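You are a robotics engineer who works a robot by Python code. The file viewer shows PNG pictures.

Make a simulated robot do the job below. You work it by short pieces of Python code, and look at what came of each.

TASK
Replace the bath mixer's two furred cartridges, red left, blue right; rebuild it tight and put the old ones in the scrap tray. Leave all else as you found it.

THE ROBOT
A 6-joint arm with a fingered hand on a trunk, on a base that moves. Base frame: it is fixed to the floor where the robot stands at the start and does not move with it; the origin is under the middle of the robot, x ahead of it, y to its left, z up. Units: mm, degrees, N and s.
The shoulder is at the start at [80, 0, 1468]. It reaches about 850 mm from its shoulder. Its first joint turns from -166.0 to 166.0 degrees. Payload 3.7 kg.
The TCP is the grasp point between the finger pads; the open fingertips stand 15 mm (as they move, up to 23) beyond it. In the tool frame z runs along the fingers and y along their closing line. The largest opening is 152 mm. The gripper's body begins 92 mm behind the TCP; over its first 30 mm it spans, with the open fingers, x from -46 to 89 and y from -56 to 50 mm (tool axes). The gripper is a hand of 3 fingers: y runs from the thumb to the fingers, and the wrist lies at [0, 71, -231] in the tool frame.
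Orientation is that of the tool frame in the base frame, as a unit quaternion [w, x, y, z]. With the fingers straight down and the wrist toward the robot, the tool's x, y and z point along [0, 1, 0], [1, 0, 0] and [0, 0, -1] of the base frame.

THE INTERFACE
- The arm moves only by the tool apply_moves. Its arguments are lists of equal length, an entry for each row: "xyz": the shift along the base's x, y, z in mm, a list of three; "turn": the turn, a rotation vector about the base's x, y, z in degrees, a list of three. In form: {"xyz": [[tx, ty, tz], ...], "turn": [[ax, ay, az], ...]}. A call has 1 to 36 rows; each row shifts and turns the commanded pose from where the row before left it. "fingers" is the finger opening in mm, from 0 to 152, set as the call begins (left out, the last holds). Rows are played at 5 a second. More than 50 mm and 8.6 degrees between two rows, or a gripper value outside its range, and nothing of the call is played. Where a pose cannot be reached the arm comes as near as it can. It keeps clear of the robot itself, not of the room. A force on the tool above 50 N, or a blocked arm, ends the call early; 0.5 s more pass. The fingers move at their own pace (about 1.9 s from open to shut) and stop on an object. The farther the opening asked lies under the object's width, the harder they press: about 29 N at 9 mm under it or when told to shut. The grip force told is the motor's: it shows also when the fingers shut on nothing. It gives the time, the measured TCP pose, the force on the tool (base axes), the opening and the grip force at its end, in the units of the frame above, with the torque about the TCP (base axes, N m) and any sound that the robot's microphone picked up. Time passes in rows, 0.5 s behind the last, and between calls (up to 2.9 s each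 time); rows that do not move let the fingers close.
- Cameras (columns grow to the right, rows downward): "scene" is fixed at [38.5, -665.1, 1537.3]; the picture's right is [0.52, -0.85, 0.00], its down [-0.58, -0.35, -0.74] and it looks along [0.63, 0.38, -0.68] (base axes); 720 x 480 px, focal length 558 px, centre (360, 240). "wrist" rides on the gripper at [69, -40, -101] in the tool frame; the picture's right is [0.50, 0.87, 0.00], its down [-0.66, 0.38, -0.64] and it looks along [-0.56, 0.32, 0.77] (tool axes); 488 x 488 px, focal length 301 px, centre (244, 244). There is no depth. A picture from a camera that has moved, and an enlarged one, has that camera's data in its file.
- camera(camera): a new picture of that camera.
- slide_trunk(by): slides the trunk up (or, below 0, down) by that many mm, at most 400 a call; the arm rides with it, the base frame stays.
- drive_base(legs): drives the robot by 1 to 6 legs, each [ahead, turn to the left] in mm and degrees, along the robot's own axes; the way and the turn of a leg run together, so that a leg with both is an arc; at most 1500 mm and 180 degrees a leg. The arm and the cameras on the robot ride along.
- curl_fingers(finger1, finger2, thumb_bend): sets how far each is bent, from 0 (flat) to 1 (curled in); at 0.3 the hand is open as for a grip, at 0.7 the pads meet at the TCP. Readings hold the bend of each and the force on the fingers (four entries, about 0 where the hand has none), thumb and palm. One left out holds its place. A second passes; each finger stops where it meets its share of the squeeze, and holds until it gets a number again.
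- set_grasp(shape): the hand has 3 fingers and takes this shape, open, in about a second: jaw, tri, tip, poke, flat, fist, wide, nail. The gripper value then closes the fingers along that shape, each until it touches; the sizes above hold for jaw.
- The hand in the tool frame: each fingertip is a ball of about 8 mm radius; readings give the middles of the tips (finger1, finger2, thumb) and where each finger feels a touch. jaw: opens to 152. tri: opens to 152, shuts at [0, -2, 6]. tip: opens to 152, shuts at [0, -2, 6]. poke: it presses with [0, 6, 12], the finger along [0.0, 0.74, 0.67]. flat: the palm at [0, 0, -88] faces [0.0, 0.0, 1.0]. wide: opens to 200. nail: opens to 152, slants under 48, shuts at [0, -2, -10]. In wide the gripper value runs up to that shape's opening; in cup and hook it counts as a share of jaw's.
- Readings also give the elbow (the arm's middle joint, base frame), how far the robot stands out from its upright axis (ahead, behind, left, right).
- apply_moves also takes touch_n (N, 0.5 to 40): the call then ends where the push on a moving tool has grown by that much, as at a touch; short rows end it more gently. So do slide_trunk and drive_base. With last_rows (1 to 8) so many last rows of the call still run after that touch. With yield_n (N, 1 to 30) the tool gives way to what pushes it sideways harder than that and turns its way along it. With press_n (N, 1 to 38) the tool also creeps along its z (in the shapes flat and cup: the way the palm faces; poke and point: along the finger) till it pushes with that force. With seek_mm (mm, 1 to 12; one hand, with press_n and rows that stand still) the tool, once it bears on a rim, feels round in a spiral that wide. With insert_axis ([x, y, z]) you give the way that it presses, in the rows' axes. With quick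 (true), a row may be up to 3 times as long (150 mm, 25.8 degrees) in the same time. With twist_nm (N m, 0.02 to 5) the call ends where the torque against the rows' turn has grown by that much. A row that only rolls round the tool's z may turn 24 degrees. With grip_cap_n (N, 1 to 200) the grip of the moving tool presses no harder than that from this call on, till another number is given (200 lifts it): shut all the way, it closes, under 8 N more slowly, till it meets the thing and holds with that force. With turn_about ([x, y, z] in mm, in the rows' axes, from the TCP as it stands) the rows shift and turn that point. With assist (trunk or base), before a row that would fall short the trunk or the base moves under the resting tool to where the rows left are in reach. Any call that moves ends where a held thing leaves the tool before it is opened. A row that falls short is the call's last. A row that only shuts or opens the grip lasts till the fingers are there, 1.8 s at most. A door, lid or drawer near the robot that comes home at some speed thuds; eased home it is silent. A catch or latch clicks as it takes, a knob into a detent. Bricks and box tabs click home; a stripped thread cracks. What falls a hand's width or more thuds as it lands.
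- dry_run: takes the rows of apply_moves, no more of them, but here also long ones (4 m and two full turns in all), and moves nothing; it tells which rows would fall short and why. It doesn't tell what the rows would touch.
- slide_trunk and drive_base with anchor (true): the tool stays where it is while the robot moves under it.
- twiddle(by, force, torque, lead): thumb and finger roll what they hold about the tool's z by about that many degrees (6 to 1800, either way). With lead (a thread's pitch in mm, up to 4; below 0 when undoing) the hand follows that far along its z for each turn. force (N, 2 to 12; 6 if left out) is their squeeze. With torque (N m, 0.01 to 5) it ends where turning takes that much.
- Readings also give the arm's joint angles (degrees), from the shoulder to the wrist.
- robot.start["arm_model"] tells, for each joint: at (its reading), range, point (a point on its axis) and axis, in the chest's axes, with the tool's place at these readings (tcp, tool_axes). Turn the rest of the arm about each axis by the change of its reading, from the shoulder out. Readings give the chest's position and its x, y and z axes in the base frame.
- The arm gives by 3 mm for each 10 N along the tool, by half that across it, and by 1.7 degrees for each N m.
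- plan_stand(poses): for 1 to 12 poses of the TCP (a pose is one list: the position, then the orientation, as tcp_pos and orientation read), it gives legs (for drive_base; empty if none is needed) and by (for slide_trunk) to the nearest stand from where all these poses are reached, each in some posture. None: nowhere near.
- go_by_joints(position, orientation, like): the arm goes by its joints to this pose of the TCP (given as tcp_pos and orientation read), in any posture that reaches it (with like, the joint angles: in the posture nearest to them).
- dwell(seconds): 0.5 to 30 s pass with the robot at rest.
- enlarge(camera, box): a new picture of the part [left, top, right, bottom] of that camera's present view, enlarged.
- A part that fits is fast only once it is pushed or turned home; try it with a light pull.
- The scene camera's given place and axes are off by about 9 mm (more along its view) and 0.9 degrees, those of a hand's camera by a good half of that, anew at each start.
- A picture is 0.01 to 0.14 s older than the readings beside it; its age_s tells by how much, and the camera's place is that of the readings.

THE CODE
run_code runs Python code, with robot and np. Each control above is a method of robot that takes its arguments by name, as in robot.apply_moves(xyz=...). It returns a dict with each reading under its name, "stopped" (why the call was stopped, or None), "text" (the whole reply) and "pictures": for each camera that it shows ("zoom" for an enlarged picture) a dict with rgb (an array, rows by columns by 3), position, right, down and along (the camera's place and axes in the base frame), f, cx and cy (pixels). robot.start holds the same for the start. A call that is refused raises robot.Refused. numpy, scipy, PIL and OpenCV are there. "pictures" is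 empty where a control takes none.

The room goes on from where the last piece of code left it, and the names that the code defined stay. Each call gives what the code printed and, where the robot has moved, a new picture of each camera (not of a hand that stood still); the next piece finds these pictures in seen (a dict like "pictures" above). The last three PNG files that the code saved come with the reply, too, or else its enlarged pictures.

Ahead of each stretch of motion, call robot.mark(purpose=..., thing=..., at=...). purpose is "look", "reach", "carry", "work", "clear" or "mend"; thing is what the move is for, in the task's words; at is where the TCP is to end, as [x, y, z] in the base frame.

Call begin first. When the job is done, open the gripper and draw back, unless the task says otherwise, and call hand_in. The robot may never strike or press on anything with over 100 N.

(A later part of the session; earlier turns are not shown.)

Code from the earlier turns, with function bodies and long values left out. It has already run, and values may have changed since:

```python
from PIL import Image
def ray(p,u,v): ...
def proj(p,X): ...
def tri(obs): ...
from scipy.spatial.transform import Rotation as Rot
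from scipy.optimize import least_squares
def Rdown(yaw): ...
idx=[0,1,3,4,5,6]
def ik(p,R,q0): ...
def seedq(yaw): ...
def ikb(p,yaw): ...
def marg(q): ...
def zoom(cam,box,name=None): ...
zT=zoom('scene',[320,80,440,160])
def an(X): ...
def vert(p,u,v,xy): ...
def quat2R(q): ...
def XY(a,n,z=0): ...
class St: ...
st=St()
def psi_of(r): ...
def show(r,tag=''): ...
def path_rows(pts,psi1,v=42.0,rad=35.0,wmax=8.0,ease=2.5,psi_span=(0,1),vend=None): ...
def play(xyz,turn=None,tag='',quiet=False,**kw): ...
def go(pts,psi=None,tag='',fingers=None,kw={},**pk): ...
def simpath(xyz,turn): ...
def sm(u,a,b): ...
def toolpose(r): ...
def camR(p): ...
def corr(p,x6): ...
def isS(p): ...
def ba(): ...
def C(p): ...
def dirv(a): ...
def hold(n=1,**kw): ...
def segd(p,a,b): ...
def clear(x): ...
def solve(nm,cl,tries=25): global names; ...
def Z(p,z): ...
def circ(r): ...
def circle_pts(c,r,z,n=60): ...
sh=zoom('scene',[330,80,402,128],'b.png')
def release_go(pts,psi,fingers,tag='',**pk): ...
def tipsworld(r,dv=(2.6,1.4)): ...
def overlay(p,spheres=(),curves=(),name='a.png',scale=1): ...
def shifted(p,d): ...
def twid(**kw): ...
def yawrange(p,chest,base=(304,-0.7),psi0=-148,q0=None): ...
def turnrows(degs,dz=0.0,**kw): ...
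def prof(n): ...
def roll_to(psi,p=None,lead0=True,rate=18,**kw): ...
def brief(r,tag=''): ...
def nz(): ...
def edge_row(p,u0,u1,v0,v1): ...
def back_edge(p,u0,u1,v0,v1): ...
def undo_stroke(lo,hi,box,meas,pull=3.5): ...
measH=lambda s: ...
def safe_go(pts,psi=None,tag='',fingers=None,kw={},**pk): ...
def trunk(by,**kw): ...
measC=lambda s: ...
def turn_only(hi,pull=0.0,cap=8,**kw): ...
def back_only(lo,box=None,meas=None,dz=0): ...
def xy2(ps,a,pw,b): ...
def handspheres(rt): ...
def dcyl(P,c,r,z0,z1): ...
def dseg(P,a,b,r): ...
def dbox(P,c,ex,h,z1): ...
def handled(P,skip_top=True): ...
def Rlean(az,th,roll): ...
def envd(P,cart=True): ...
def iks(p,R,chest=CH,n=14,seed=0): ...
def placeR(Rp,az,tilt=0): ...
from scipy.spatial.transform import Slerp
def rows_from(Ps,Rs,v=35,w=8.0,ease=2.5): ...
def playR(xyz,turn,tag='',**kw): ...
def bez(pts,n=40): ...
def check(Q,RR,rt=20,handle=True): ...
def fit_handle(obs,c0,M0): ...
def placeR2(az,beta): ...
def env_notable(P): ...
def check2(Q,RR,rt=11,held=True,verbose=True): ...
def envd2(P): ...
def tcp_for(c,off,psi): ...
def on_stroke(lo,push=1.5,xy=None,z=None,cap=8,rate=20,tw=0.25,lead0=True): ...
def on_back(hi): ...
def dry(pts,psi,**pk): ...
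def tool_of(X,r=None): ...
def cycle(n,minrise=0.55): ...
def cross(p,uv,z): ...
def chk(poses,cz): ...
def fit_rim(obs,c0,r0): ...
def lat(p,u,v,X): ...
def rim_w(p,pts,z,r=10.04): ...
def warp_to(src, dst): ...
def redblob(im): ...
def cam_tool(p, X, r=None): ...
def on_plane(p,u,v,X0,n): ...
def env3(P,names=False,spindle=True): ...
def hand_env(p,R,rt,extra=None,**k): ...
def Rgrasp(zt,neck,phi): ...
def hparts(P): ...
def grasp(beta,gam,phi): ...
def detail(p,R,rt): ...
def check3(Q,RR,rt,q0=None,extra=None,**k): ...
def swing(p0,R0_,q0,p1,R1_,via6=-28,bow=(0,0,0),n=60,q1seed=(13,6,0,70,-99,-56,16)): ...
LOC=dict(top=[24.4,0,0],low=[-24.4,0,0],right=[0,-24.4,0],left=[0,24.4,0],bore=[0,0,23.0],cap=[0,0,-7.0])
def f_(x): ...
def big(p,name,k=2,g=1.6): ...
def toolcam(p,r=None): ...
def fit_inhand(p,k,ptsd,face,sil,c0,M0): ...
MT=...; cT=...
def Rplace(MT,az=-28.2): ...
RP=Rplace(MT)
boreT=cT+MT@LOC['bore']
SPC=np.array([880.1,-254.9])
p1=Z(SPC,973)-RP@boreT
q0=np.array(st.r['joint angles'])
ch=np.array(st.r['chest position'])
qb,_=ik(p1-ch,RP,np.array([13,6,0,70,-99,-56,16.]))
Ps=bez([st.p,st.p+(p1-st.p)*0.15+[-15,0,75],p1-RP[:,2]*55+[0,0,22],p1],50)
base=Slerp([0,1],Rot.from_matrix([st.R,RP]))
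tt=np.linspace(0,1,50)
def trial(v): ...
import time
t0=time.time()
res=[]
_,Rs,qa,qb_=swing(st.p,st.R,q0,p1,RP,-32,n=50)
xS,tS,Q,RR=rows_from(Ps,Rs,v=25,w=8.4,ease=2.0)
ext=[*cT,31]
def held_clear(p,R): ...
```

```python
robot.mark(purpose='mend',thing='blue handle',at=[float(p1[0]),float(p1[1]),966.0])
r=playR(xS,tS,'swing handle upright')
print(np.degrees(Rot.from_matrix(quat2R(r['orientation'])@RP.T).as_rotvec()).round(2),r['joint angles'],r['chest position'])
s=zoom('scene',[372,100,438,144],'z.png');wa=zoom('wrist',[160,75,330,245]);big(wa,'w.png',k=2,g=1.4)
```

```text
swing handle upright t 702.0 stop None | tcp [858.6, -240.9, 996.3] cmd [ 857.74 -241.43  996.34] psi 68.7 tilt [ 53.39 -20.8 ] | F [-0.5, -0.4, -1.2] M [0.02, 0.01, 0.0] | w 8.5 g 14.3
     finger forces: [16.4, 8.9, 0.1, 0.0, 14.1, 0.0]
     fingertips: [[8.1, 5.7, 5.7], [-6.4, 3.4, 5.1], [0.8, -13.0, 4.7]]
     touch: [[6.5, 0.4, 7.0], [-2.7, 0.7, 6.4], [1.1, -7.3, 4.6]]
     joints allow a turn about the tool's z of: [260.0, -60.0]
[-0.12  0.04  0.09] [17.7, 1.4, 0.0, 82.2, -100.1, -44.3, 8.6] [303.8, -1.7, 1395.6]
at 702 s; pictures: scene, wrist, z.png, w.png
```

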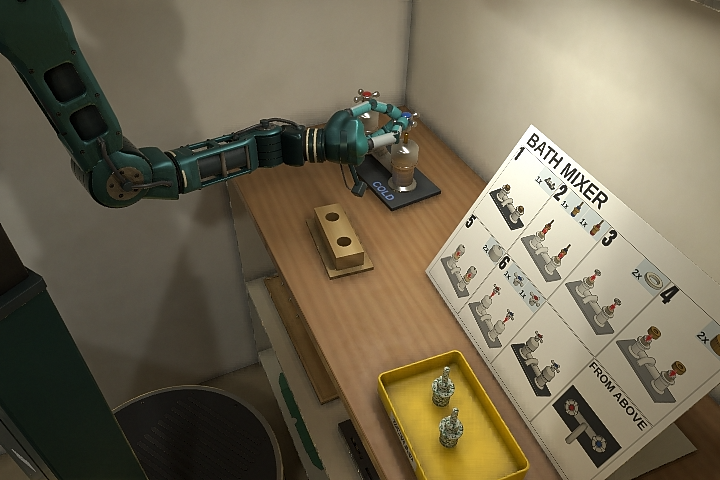

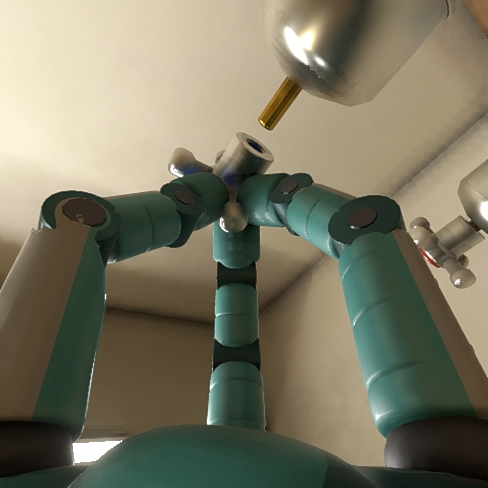

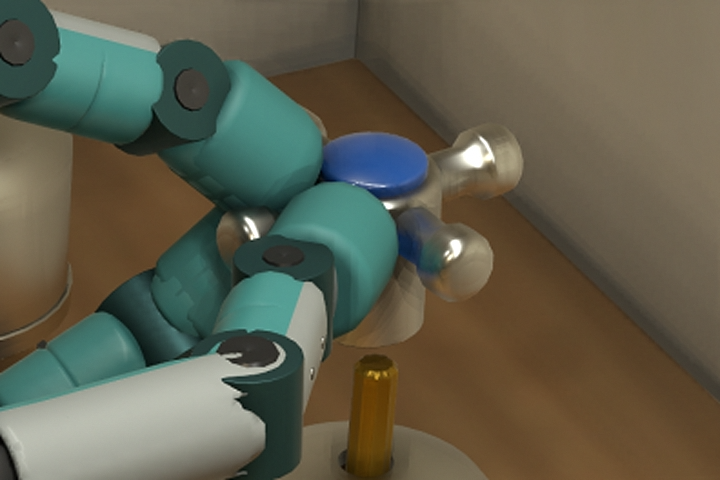

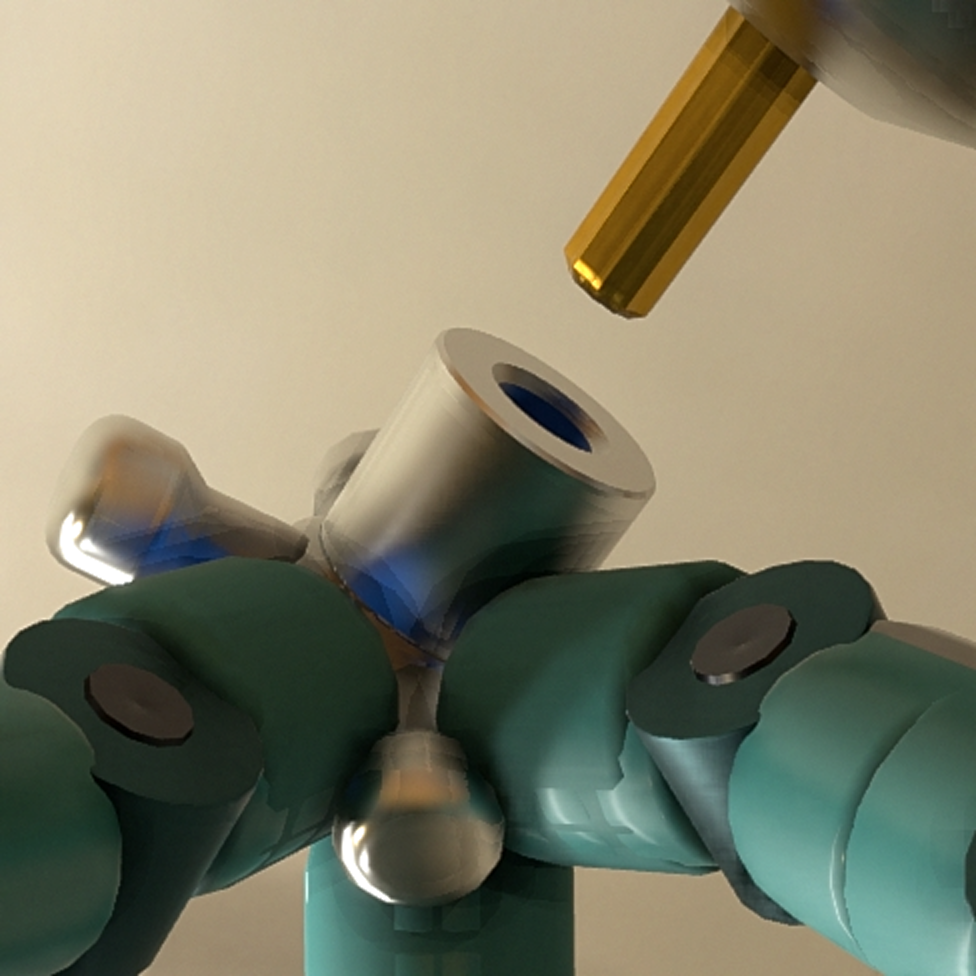

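```python
def fit_insert(ws,k,wpts,face,sil,spedge,sptip,ss,spts,ssil,sface,sspin,sstip,verbose=True):
    P,R=toolpose(st.r);c0=P+R@cT;M0=R@MT
    def f(x):
        M=Rot.from_rotvec(x[3:6]).as_matrix()@M0;c=x[:3];res=[]
        q=dict(C(ws));q['position']=np.array(q['position'])+x[6:9];qs=C(ss);T=x[9:12]
        b=c+M@LOC['bore'];n=M[:,2]
        def mm(q_,X,u,v): return (proj(q_,X)-[u,v])*np.linalg.norm(X-q_['position'])/q_['f']
        for nm,(u,v),w8 in wpts: res+=list(mm(q,c+M@LOC[nm],u/k,v/k)*w8)
        for nm,(u,v),w8 in spts: res+=list(mm(qs,c+M@LOC[nm],u,v)*w8)
        for q_,kk,L in ((q,k,face),(qs,1,sface)):
            for u,v in L:
                o,d=ray(q_,u/kk,v/kk);X=o+d*((b-o)@n)/(d@n);res.append((np.linalg.norm(X-b)-(9.64 if q_ is q else 10.0))*0.8)
        for q_,kk,L in ((q,k,sil),(qs,1,ssil)):
            for u,v in L:
                o,d=ray(q_,u/kk,v/kk);m=np.cross(d,n);res.append((abs((b-o)@m)/np.linalg.norm(m)-10.04)*2)
        for u,v in spedge:
            o,d=ray(q,u/k,v/k);m=np.cross(d,[0,0,1]);res.append((abs((T-o)@m)/np.linalg.norm(m)-3.95)*2)
        for u,v in sspin:
            o,d=ray(qs,u,v);m=np.cross(d,[0,0,1]);res.append(((T-o)@m)/np.linalg.norm(m)*2)
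        if sptip: res+=list(mm(q,T,sptip[0]/k,sptip[1]/k))
        if sstip: res+=list(mm(qs,T,*sstip))
        return np.r_[res,x[6:9]*0.2,(T-[880.1,-254.9,960.5])*0.4]
    o=least_squares(f,np.r_[c0,0,0,0,0,0,0,880,-255,960.5]);x=o.x;M=Rot.from_rotvec(x[3:6]).as_matrix()@M0;b=x[:3]+M@LOC['bore']
    if verbose: print('res',o.fun.round(1));print('cam off',x[6:9],'tip',x[9:12],'bore',b,'axis',M[:,2],'tilt deg',np.degrees(M[:2,2]),'arm az',np.degrees(np.arctan2(-M[1,1],-M[0,1])))
    return b,M,x[9:12]
b,M,T=fit_insert(wa,2,[('left',(418,815),1),('top',(125,497),1),('bore',(550,407),2)],
  [(445,338),(465,328),(510,341),(565,373),(615,417),(645,457),(654,482),(637,492),(598,481),(548,455),(495,412),(458,368)],[(437,341),(325,520),(652,494),(598,566)],
  [(566,250),(729,8),(647,314),(817,80)],(604,293),
  s,[('cap',(375,162),1),('right',(490,160),1),('top',(459,264),1)],[(425,305)],[(350,344),(380,346),(405,339),(420,326)],[(376,368),(369,455)],(376,364))
print('shift',T-b)
```

```text
res [-0.2 -0.2  0.2  0.1  0.3  0.2  0.2  0.1 -0.1  0.2 -0.4 -0.4  0.  -0.1 -0.   0.3  0.  -0.2  0.  -0.  -0.1  0.2  0.  -0.2 -0.1  0.1 -0.1 -0.3 -0.1 -0.2 -0.1
 -0.1 -0.1 -0.4 -0.2 -0.3 -0.4 -0.  -0.2 -0.1 -0.4  0.1 -0.3 -0.3  0.2 -0.4  0.1 -0.1  0.1]
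cam off [-1.66  0.85 -1.79] tip [ 880.28 -255.14  960.7 ] bore [ 879.48 -252.88  969.74] axis [ 0.   -0.02 -1.  ] tilt deg [ 0.03 -1.1 ] arm az -26.49480942047817
shift [ 0.8  -2.25 -9.04]
at 702 s; pictures: none, as the robot has not moved
```

```python
rows=np.outer([0.3,0.45,0.25,0],[0.8,-2.25,-6.0])
r=playR(rows,np.zeros((4,3)),'line up',touch_n=2.5)
s=zoom('scene',[372,100,438,144],'z.png');wa=zoom('wrist',[160,75,330,245]);big(wa,'w.png',k=2,g=1.4)
```

```text
line up t 703.3 stop None | tcp [858.5, -242.4, 989.3] cmd [ 858.54 -243.68  990.34] psi 68.6 tilt [ 53.35 -20.88] | F [0.4, -0.6, -1.5] M [0.0, -0.02, 0.0] | w 8.2 g 14.0
     finger forces: [16.5, 9.2, 0.1, 0.1, 14.4, 0.1]
     fingertips: [[8.1, 5.7, 5.7], [-6.4, 3.4, 5.1], [0.8, -13.0, 4.7]]
     touch: [[6.3, 1.5, 6.9], [-2.5, -0.4, 6.5], [1.1, -6.4, 5.1]]
     joints allow a turn about the tool's z of: [260.0, -50.0]
at 703 s; pictures: scene, wrist, z.png, w.png
```

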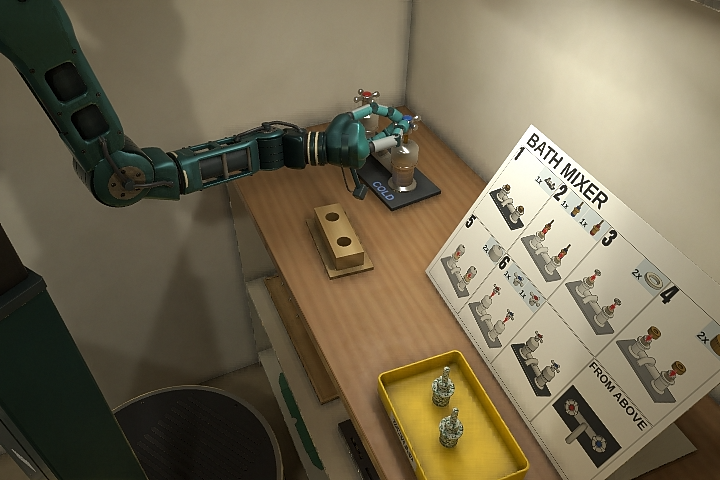

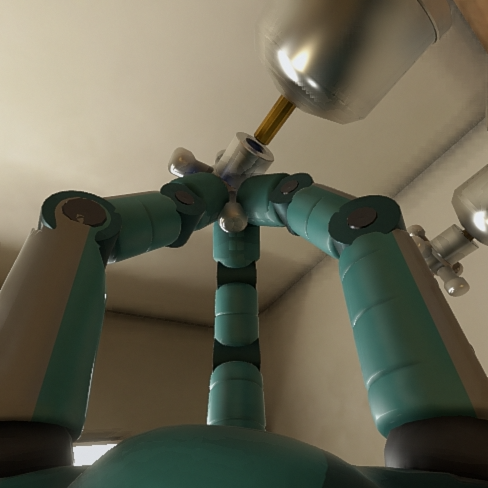

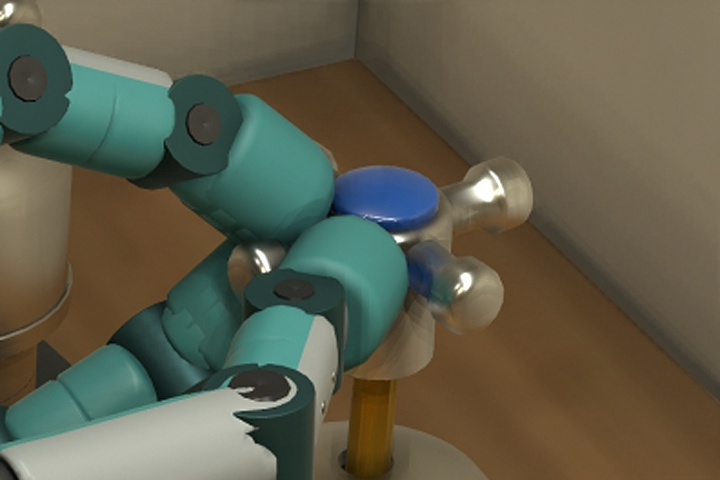

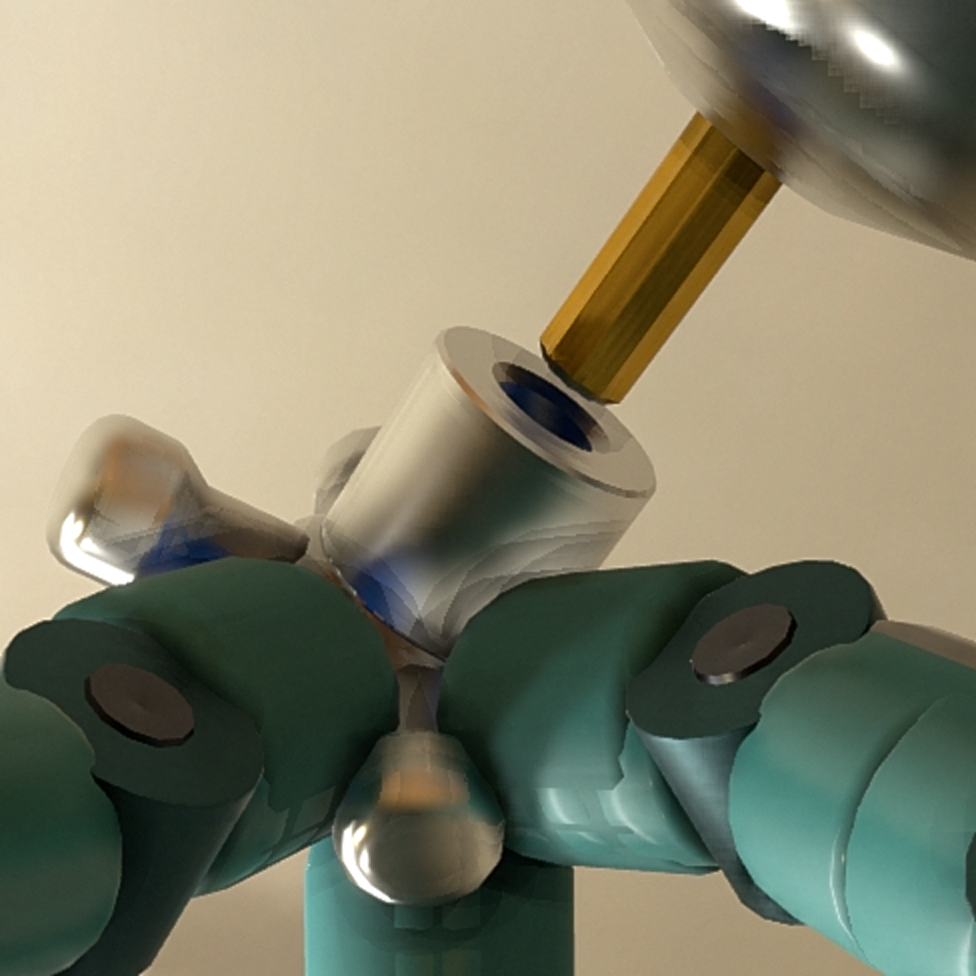

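```python
FACE=[(445,337),(465,327),(510,340),(565,372),(615,416),(645,456),(654,482),(637,492),(598,481),(548,455),(495,412),(458,368)];SIL=[(437,341),(325,520),(652,494),(598,566)]
b,M,T=fit_insert(wa,2,[('left',(418,815),1),('top',(125,497),1),('bore',(551,406),2)],FACE,SIL,
  [(541,339),(697,113),(622,399),(781,184)],(579,380),
  s,[('cap',(386,196),1),('right',(501,193),1),('top',(470,295),1)],[(435,337)],[(360,377),(390,379),(415,372),(430,359)],[(374,390),(369,455)],None)
print('shift',T-b)
```

```text
res [-0.3 -0.2  0.2  0.1  0.2  0.3  0.2 -0.  -0.3  0.3 -0.4 -0.1  0.  -0.1 -0.   0.2 -0.1 -0.2  0.   0.  -0.1  0.2  0.  -0.2  0.1  0.2 -0.1 -0.2 -0.2 -0.3 -0.1
 -0.1 -0.2 -0.4 -0.2 -0.4 -0.5  0.1 -0.1 -0.3 -0.2 -0.5  0.1 -0.4  0.1 -0.1  0.1]
cam off [-2.35  0.7  -1.89] tip [ 880.47 -255.08  960.82] bore [ 880.05 -255.12  963.64] axis [-0.01 -0.02 -1.  ] tilt deg [-0.32 -1.21] arm az -26.382683586122276
shift [ 0.42  0.04 -2.82]
at 703 s; pictures: none, as the robot has not moved
```

```python
rows=[[0.2,0,-1.2],[0.1,0,-1.2]]+[[0,0,-1.2]]*3+[[0,0,-2.0]]*5+[[0,0,-1.0]]*9
r=playR(rows,np.zeros((len(rows),3)),'handle down',touch_n=4)
s=zoom('scene',[376,112,436,152],'z.png');wa=zoom('wrist',[160,75,330,245]);big(wa,'w.png',k=1.5,g=1.4)
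Image.fromarray(np.hstack([warp_to(zT,s)[:,150:600],s['rgb'][:,150:600]])).save('a.png')
```

```text
handle down t 707.6 stop stopped in row 19: the force on the tool changed by as much as was asked; the commanded pose now lies on the row's line, as far along as the tool got | tcp [859.8, -243.1, 968.4] cmd [ 859.8 -243.1  968.4] psi 68.8 tilt [ 53.41 -20.73] | F [0.8, -0.1, 0.4] M [-0.01, -0.01, 0.03] | w 8.3 g 14.2
     finger forces: [16.2, 10.1, 0.0, 0.0, 14.5, 0.0]
     fingertips: [[8.1, 5.7, 5.7], [-6.4, 3.4, 5.1], [0.4, -11.8, 5.3]]
     touch: [[5.9, 1.0, 6.8], [-3.3, 0.1, 6.5], [0.8, -6.9, 4.8]]
     joints allow a turn about the tool's z of: [260.0, -50.0]
     stopped in row 19: the force on the tool changed by as much as was asked; the commanded pose now lies on the row's line, as far along as the tool got
at 708 s; pictures: scene, wrist, z.png, w.png, a.png
```

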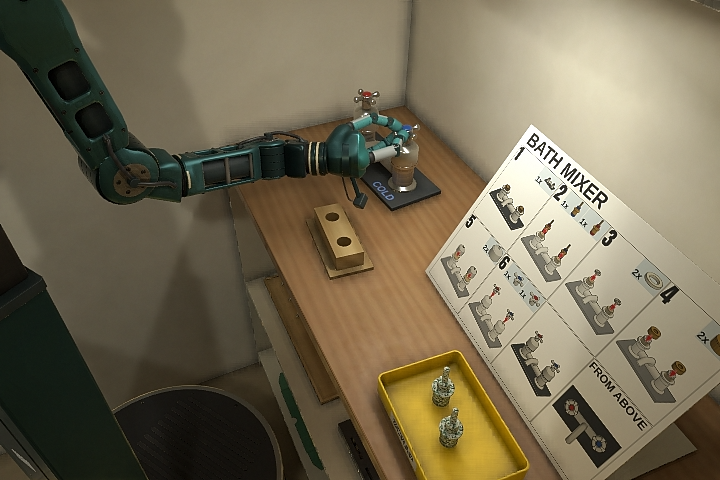

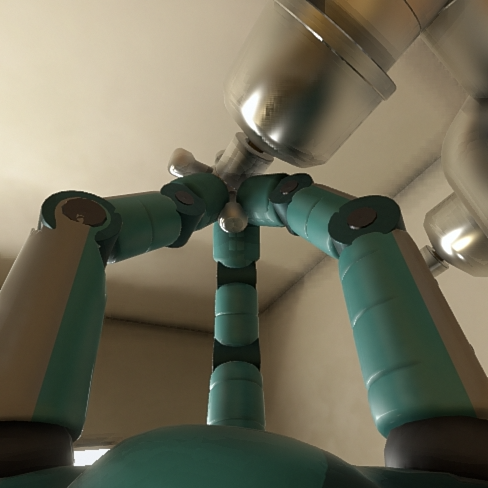

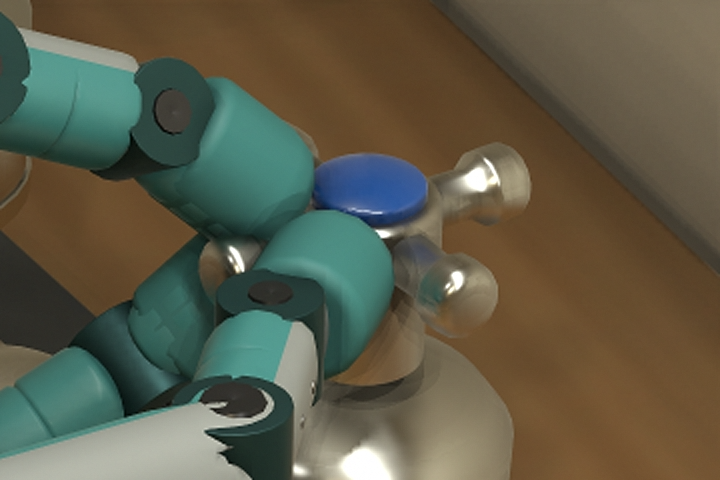

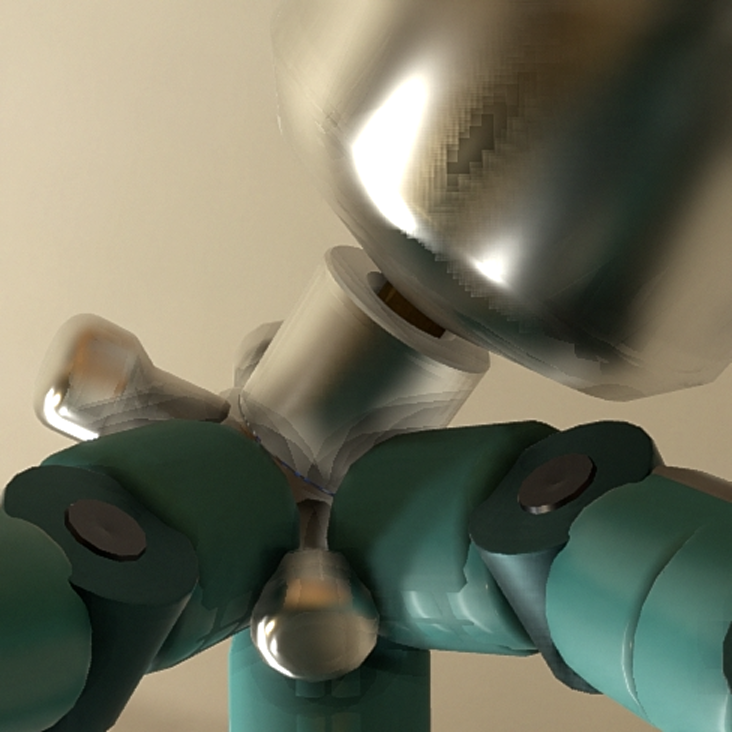

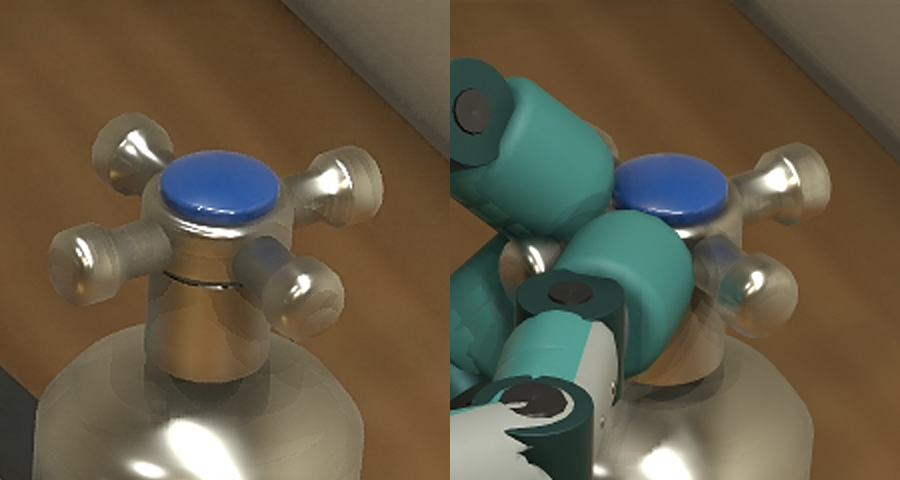

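```python
prof_=np.array([[27.6,896],[27.6,924],[26,929],[22,934],[16,937.5],[6,939.5],[0,939.5]])
def dshroud(P):
    q=np.c_[np.linalg.norm(P[:,:2]-SPC,axis=1),P[:,2],np.zeros(len(P))]
    return np.min([dseg(q,np.r_[a,0],np.r_[b_,0],0) for a,b_ in zip(prof_[:-1],prof_[1:])],axis=0)
P,R=toolpose(st.r)
for rt in (10,14,16,18):
    H=handspheres(rt);print(rt,[round(float((dshroud(P-R[:,2]*bk+H[:,:3]@R.T)-H[:,3]).min()),1) for bk in (0,10,20,30,45)])
overlay(s,[],[circle_pts(SPC,r_,z_) for r_,z_ in prof_[1:6]],'a.png')
pb=st.p-st.R[:,2]*150+[0,0,45]
Bz=bez([st.p,st.p-st.R[:,2]*60,pb],30);xB,tB_,Q,RR=rows_from(Bz,[st.R]*30,v=26,ease=3.5)
check3(Q,RR,16);print(robot.dry_run(xyz=xB.round(3).tolist(),turn=tB_.round(3).tolist())['text'])
```

```text
10 [2.4, 9.2, 16.3, 23.6, 35.1]
14 [1.1, 7.5, 14.4, 21.6, 33.3]
16 [0.3, 6.6, 13.4, 20.6, 32.4]
18 [-0.5, 5.8, 12.3, 19.7, 31.7]
[ 860. -243.  968.] [ 0.93 -0.36 -0.  ] env -0 cold 4 [  18.    3.   74. -107.  -46.   18.] 0.0
[ 855. -241.  969.] [ 0.93 -0.36 -0.  ] env 2 cold 4 [  18.    2.   75. -106.  -46.   17.] 0.0
[ 841. -236.  970.] [ 0.93 -0.36 -0.  ] env 13 cold 2 [  18.   -0.   78. -106.  -46.   16.] 0.0
[ 820. -228.  973.] [ 0.93 -0.36 -0.  ] env 13 stand 42 [  17.   -4.   84. -104.  -46.   15.] 0.0
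[ 799. -219.  979.] [ 0.93 -0.36 -0.  ] env 19 stand 42 [  17.   -9.   89. -103.  -46.   13.] 0.0
[ 777. -211.  987.] [ 0.93 -0.36 -0.  ] env 26 stand 42 [  16.  -13.   94. -102.  -46.   11.] 0.0
[ 756. -203.  996.] [ 0.93 -0.36 -0.  ] env 38 stand 42 [  16.  -17.  100. -100.  -46.    9.] 0.0
[ 737. -196. 1005.] [ 0.93 -0.36 -0.  ] env 53 stand 42 [ 15. -20. 104. -99. -47.   8.] 0.0
[ 724. -191. 1011.] [ 0.93 -0.36 -0.  ] env 66 stand 42 [ 15. -23. 107. -99. -47.   7.] 0.0
[ 720. -189. 1014.] [ 0.93 -0.36 -0.  ] env 70 stand 42 [ 15. -24. 108. -98. -47.   7.] 0.0
would fall short: row 8, 9 (row 8: the arm would meet the robot's body; short by 11.0 mm and 0.0 degrees; the last pose is in reach with the trunk moved by 50.0 mm; with assist the robot looks for a place from which the rows are in reach)
fingertips at the last pose, as now bent (base frame): [[726.0, -187.0, 1005.0], [726.0, -187.0, 1020.0], [720.0, -202.0, 1015.0]]
at 708 s; pictures: scene, wrist, a.png
```

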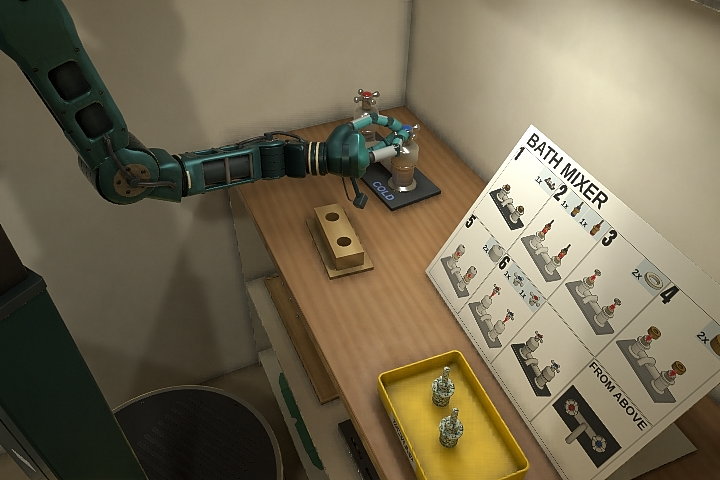

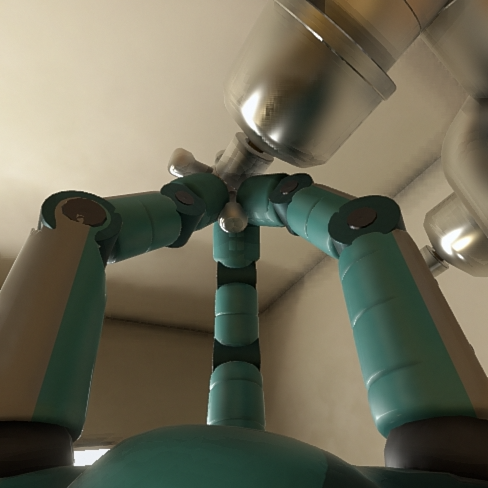

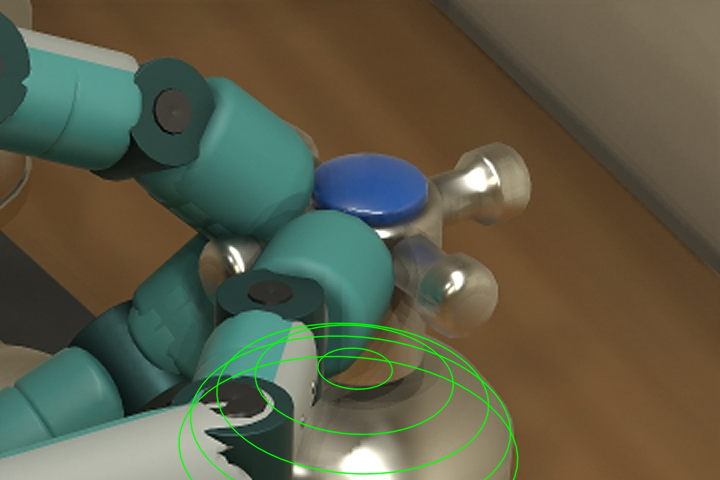

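```python
robot.mark(purpose='clear',thing='blue handle',at=[757,-203,1005])
lat_=st.R@np.array([0.2,-1.4,0]);zt=st.R[:,2]
r=playR([lat_*0.5-zt*0.7,lat_*0.5-zt*0.8,0*zt],np.zeros((3,3)),'release',fingers=19)
assert max(r['finger forces'])<1.0
Bz=bez([st.p,st.p-zt*62,st.p-zt*105+[0,0,42]],30);xB,tB_,Q,RR=rows_from(Bz,[st.R]*30,v=20,ease=4)
print(Q.round());t=robot.dry_run(xyz=xB.round(3).tolist(),turn=tB_.round(3).tolist())['text'];print(t)
assert t.startswith('every row')
s=zoom('scene',[376,112,436,152],'z.png');wa=zoom('wrist',[160,75,330,245]);big(wa,'w.png',k=1.5,g=1.4)
```

```text
release t 709.4 stop None | tcp [857.7, -243.7, 967.8] cmd [ 857.89 -243.87  968.3 ] psi 68.8 tilt [ 53.41 -20.73] | F [0.5, -0.7, 0.6] M [0.01, 0.0, 0.04] | w 19.9 g 0.0
     finger forces: [0.0, 0.0, 0.0, 0.0, 0.2, 0.1]
     fingertips: [[14.7, 8.0, 6.2], [-14.8, 8.6, 6.4], [0.0, -17.6, 6.0]]
     joints allow a turn about the tool's z of: [260.0, -50.0]
[[ 858. -244.  968.]
 [ 854. -243.  968.]
 [ 845. -239.  969.]
 [ 830. -233.  971.]
 [ 813. -227.  976.]
 [ 797. -220.  983.]
 [ 782. -214.  992.]
 [ 770. -210. 1001.]
 [ 762. -207. 1008.]
 [ 760. -206. 1011.]]
every row is in reach
fingertips at the last pose, as now bent (base frame): [[768.0, -202.0, 995.0], [769.0, -199.0, 1025.0], [759.0, -225.0, 1012.0]]
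at 709 s; pictures: scene, wrist, z.png, w.png
```

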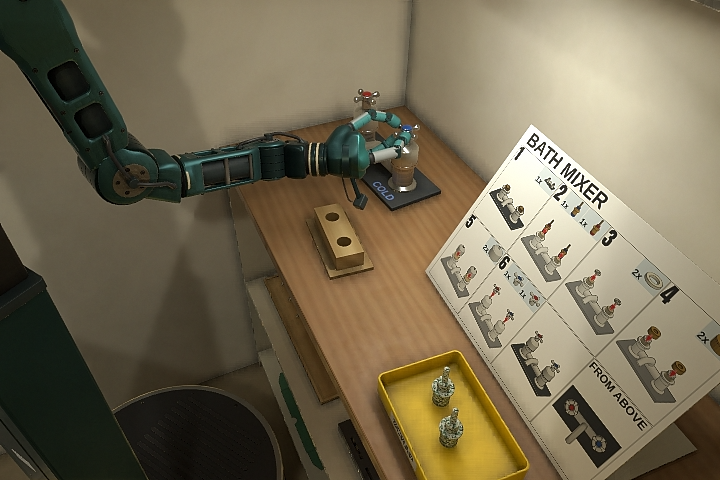

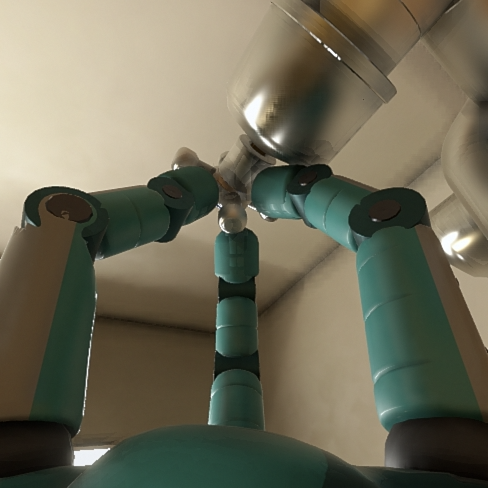

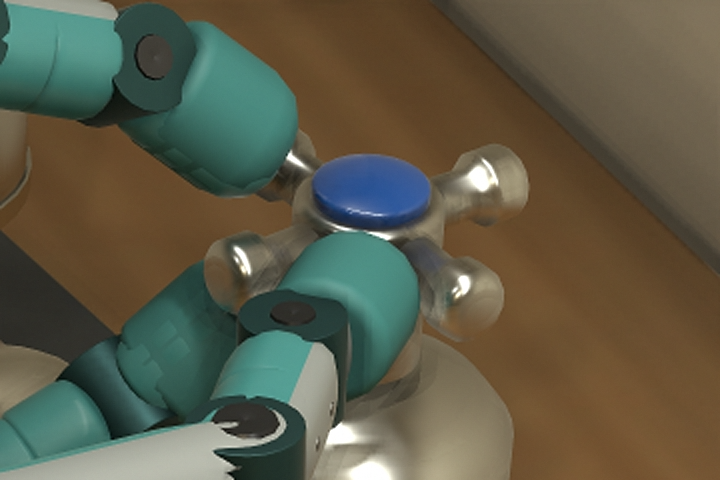

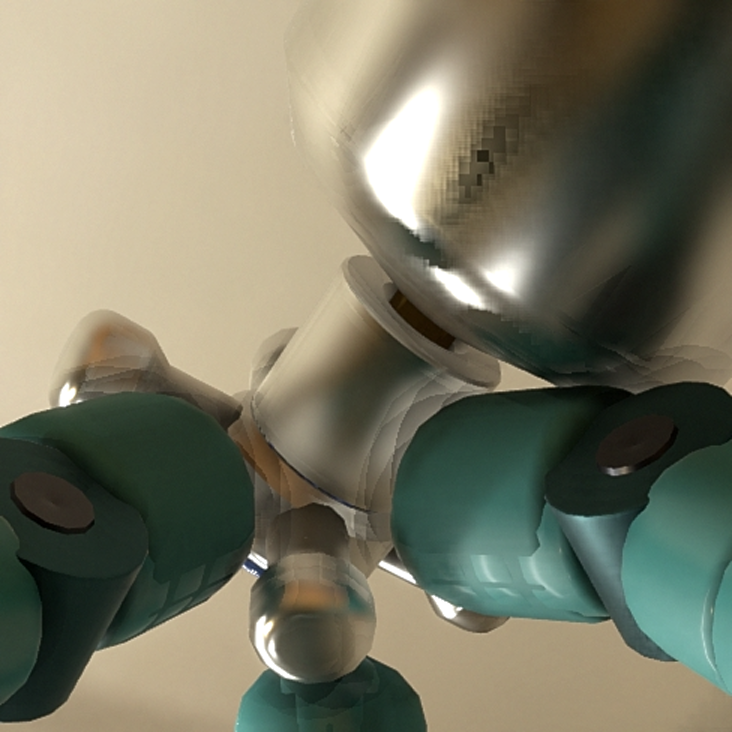

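```python
r=playR(xB,tB_,'draw back')
s=zoom('scene',[320,75,455,215],'z.png')
sc2=zoom('scene',[376,112,436,152]);sh2=zoom('scene',[337,82,397,122])
Image.fromarray(np.vstack([np.hstack([warp_to(sh,sh2)[:,150:600],sh2['rgb'][:,150:600]]),np.hstack([warp_to(zT,sc2)[:,150:600],sc2['rgb'][:,150:600]])])).save('a.png')
zoom('scene',[365,340,545,480],'t.png')
```

```text
draw back t 711.7 stop None | tcp [761.1, -204.8, 1010.0] cmd [ 760.   -205.88 1010.6 ] psi 68.8 tilt [ 53.41 -20.73] | F [-0.5, -0.5, -0.8] M [0.0, 0.02, 0.01] | w 20.3 g 0.1
     finger forces: [0.1, 0.0, 0.1, 0.0, 0.0, 0.0]
     fingertips: [[15.3, 9.1, 5.8], [-14.8, 8.6, 6.4], [0.0, -17.6, 6.0]]
     joints allow a turn about the tool's z of: [270.0, -50.0]
at 712 s; pictures: scene, wrist, z.png, a.png, t.png
```

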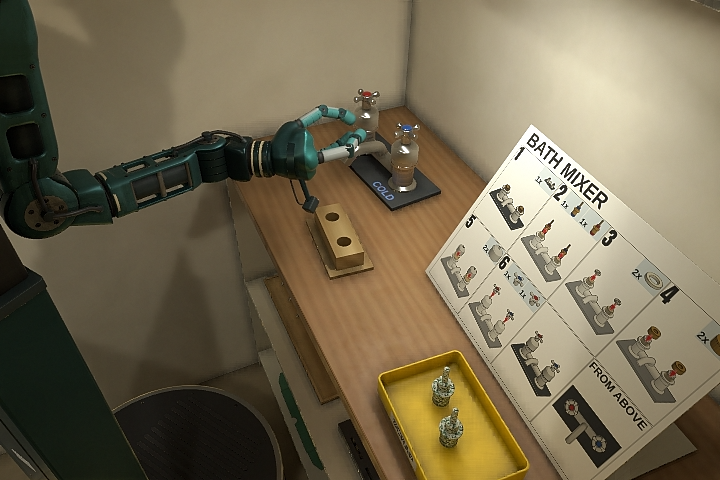

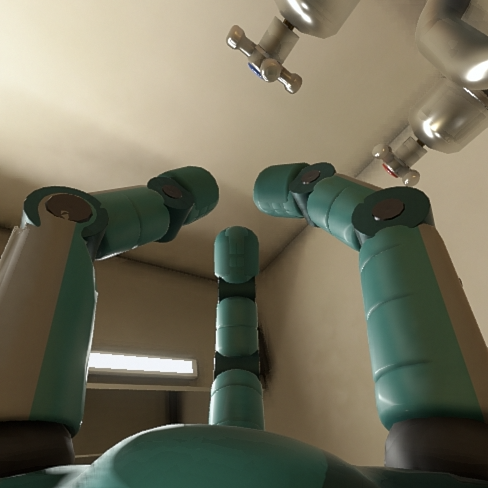

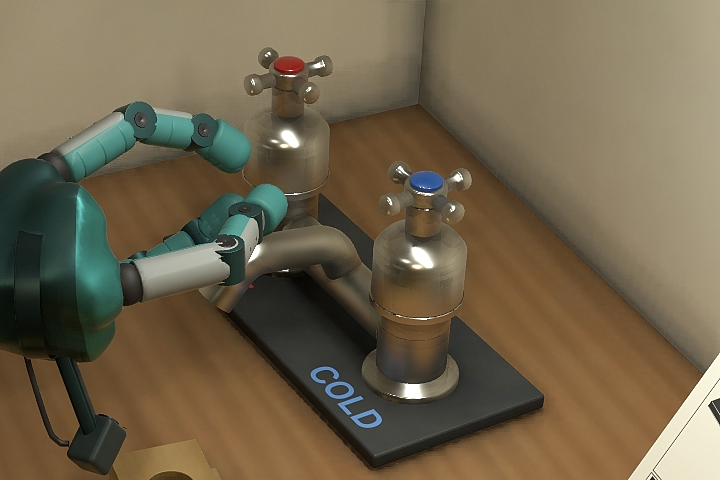

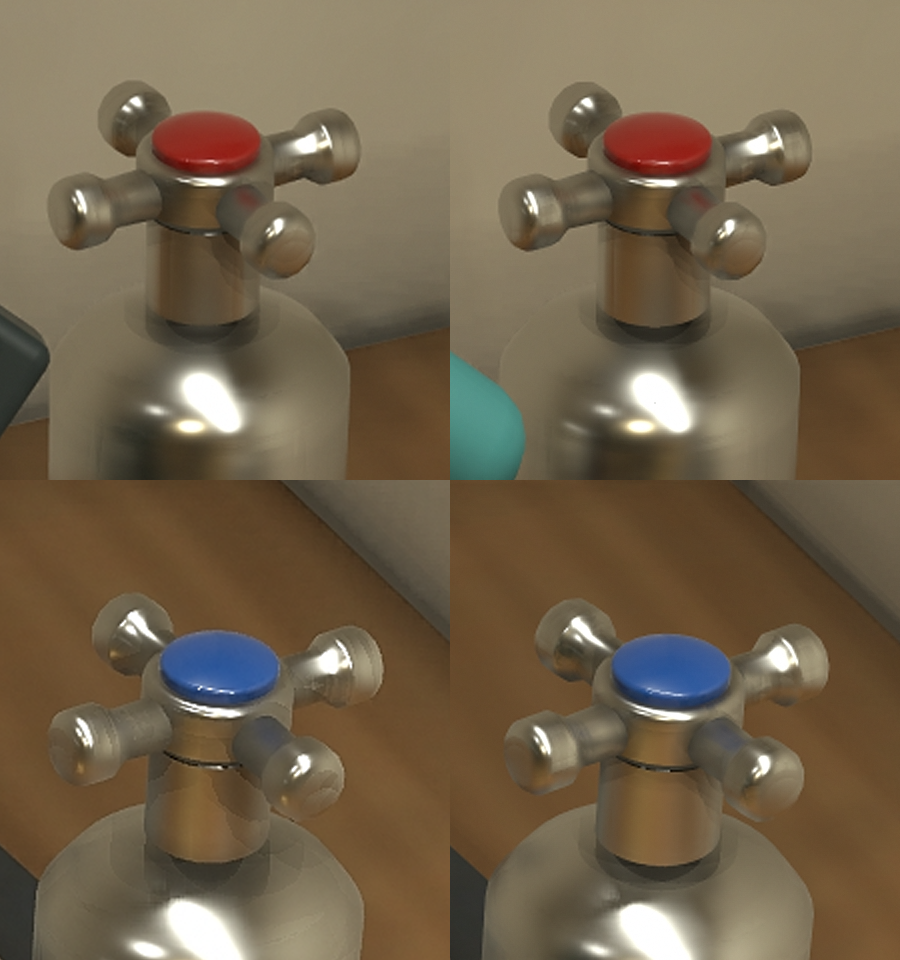

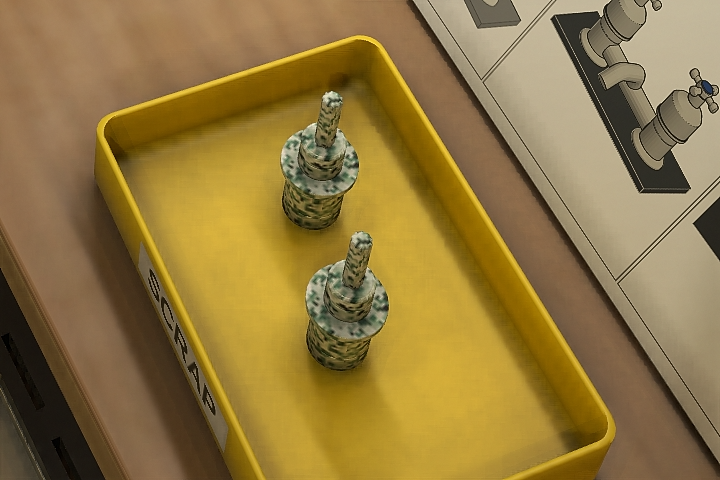

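```python
d=np.array([0,15,75.]);w_=prof(5);rows=np.outer(w_,d)
t=robot.dry_run(xyz=rows.round(3).tolist(),turn=np.zeros((5,3)).tolist())['text'];print(t)
if t.startswith('every row'):
    robot.mark(purpose='clear',thing='bath mixer',at=[float(v) for v in (st.p+d).round(1)])
    r=playR(rows,np.zeros((5,3)),'clear',fingers=90)
now=robot.camera(camera='scene')['pictures']['scene']
Image.fromarray(np.vstack([robot.start['pictures']['scene']['rgb'],now['rgb']])).save('a.png')
s=zoom('scene',[320,75,455,215],'z.png')
Image.fromarray(np.hstack([warp_to(zT,s)[:,150:600],s['rgb'][:,150:600]])).save('z.png')
```

```text
every row is in reach
fingertips at the last pose, as now bent (base frame): [[768.0, -186.0, 1070.0], [769.0, -184.0, 1100.0], [759.0, -210.0, 1087.0]]
clear t 713.1 stop None | tcp [760.0, -190.8, 1085.4] cmd [ 760.   -190.88 1085.6 ] psi 68.8 tilt [ 53.41 -20.73] | F [0.0, 0.1, 0.4] M [0.02, 0.05, -0.01] | w 88.9 g 0.0
     finger forces: [0.0, 0.0, 0.0, 0.0, 0.0, 0.0]
     fingertips: [[46.0, 26.7, 6.6], [-46.1, 26.4, 6.6], [0.0, -53.2, 6.4]]
     joints allow a turn about the tool's z of: [270.0, -60.0]
at 713 s; pictures: scene, wrist, a.png, z.png
```

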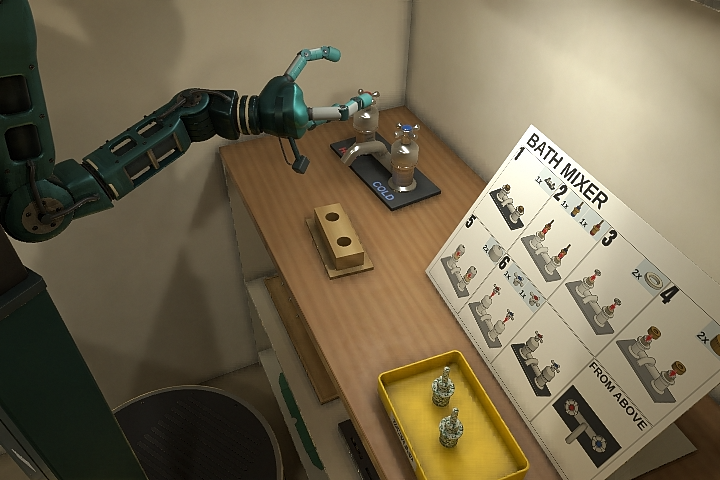

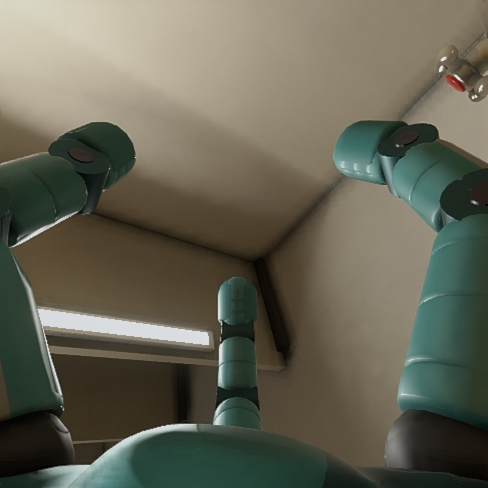

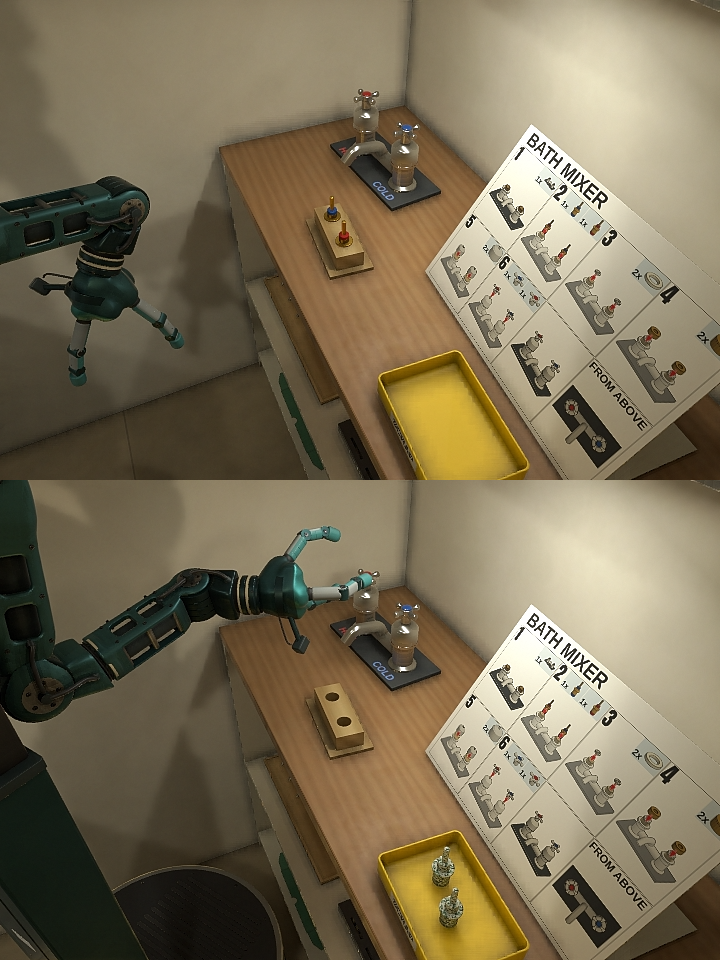

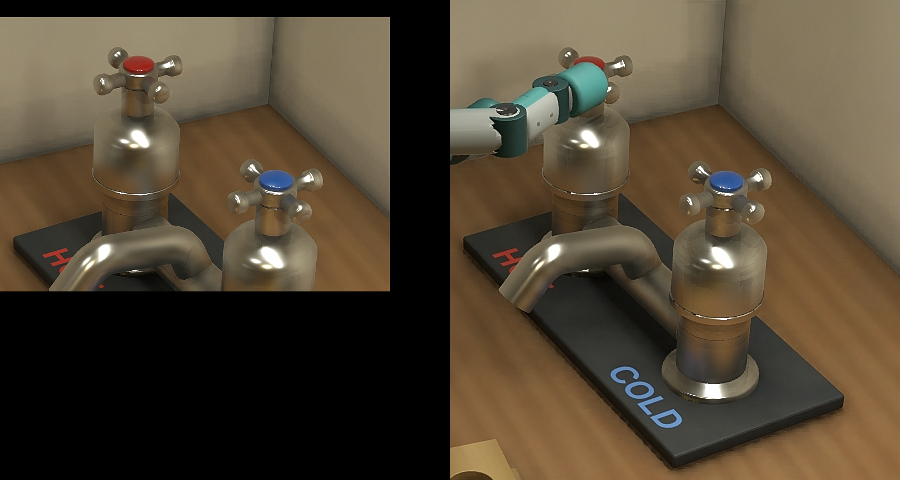

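Request:
hand_in()

```text
Handed in.
```

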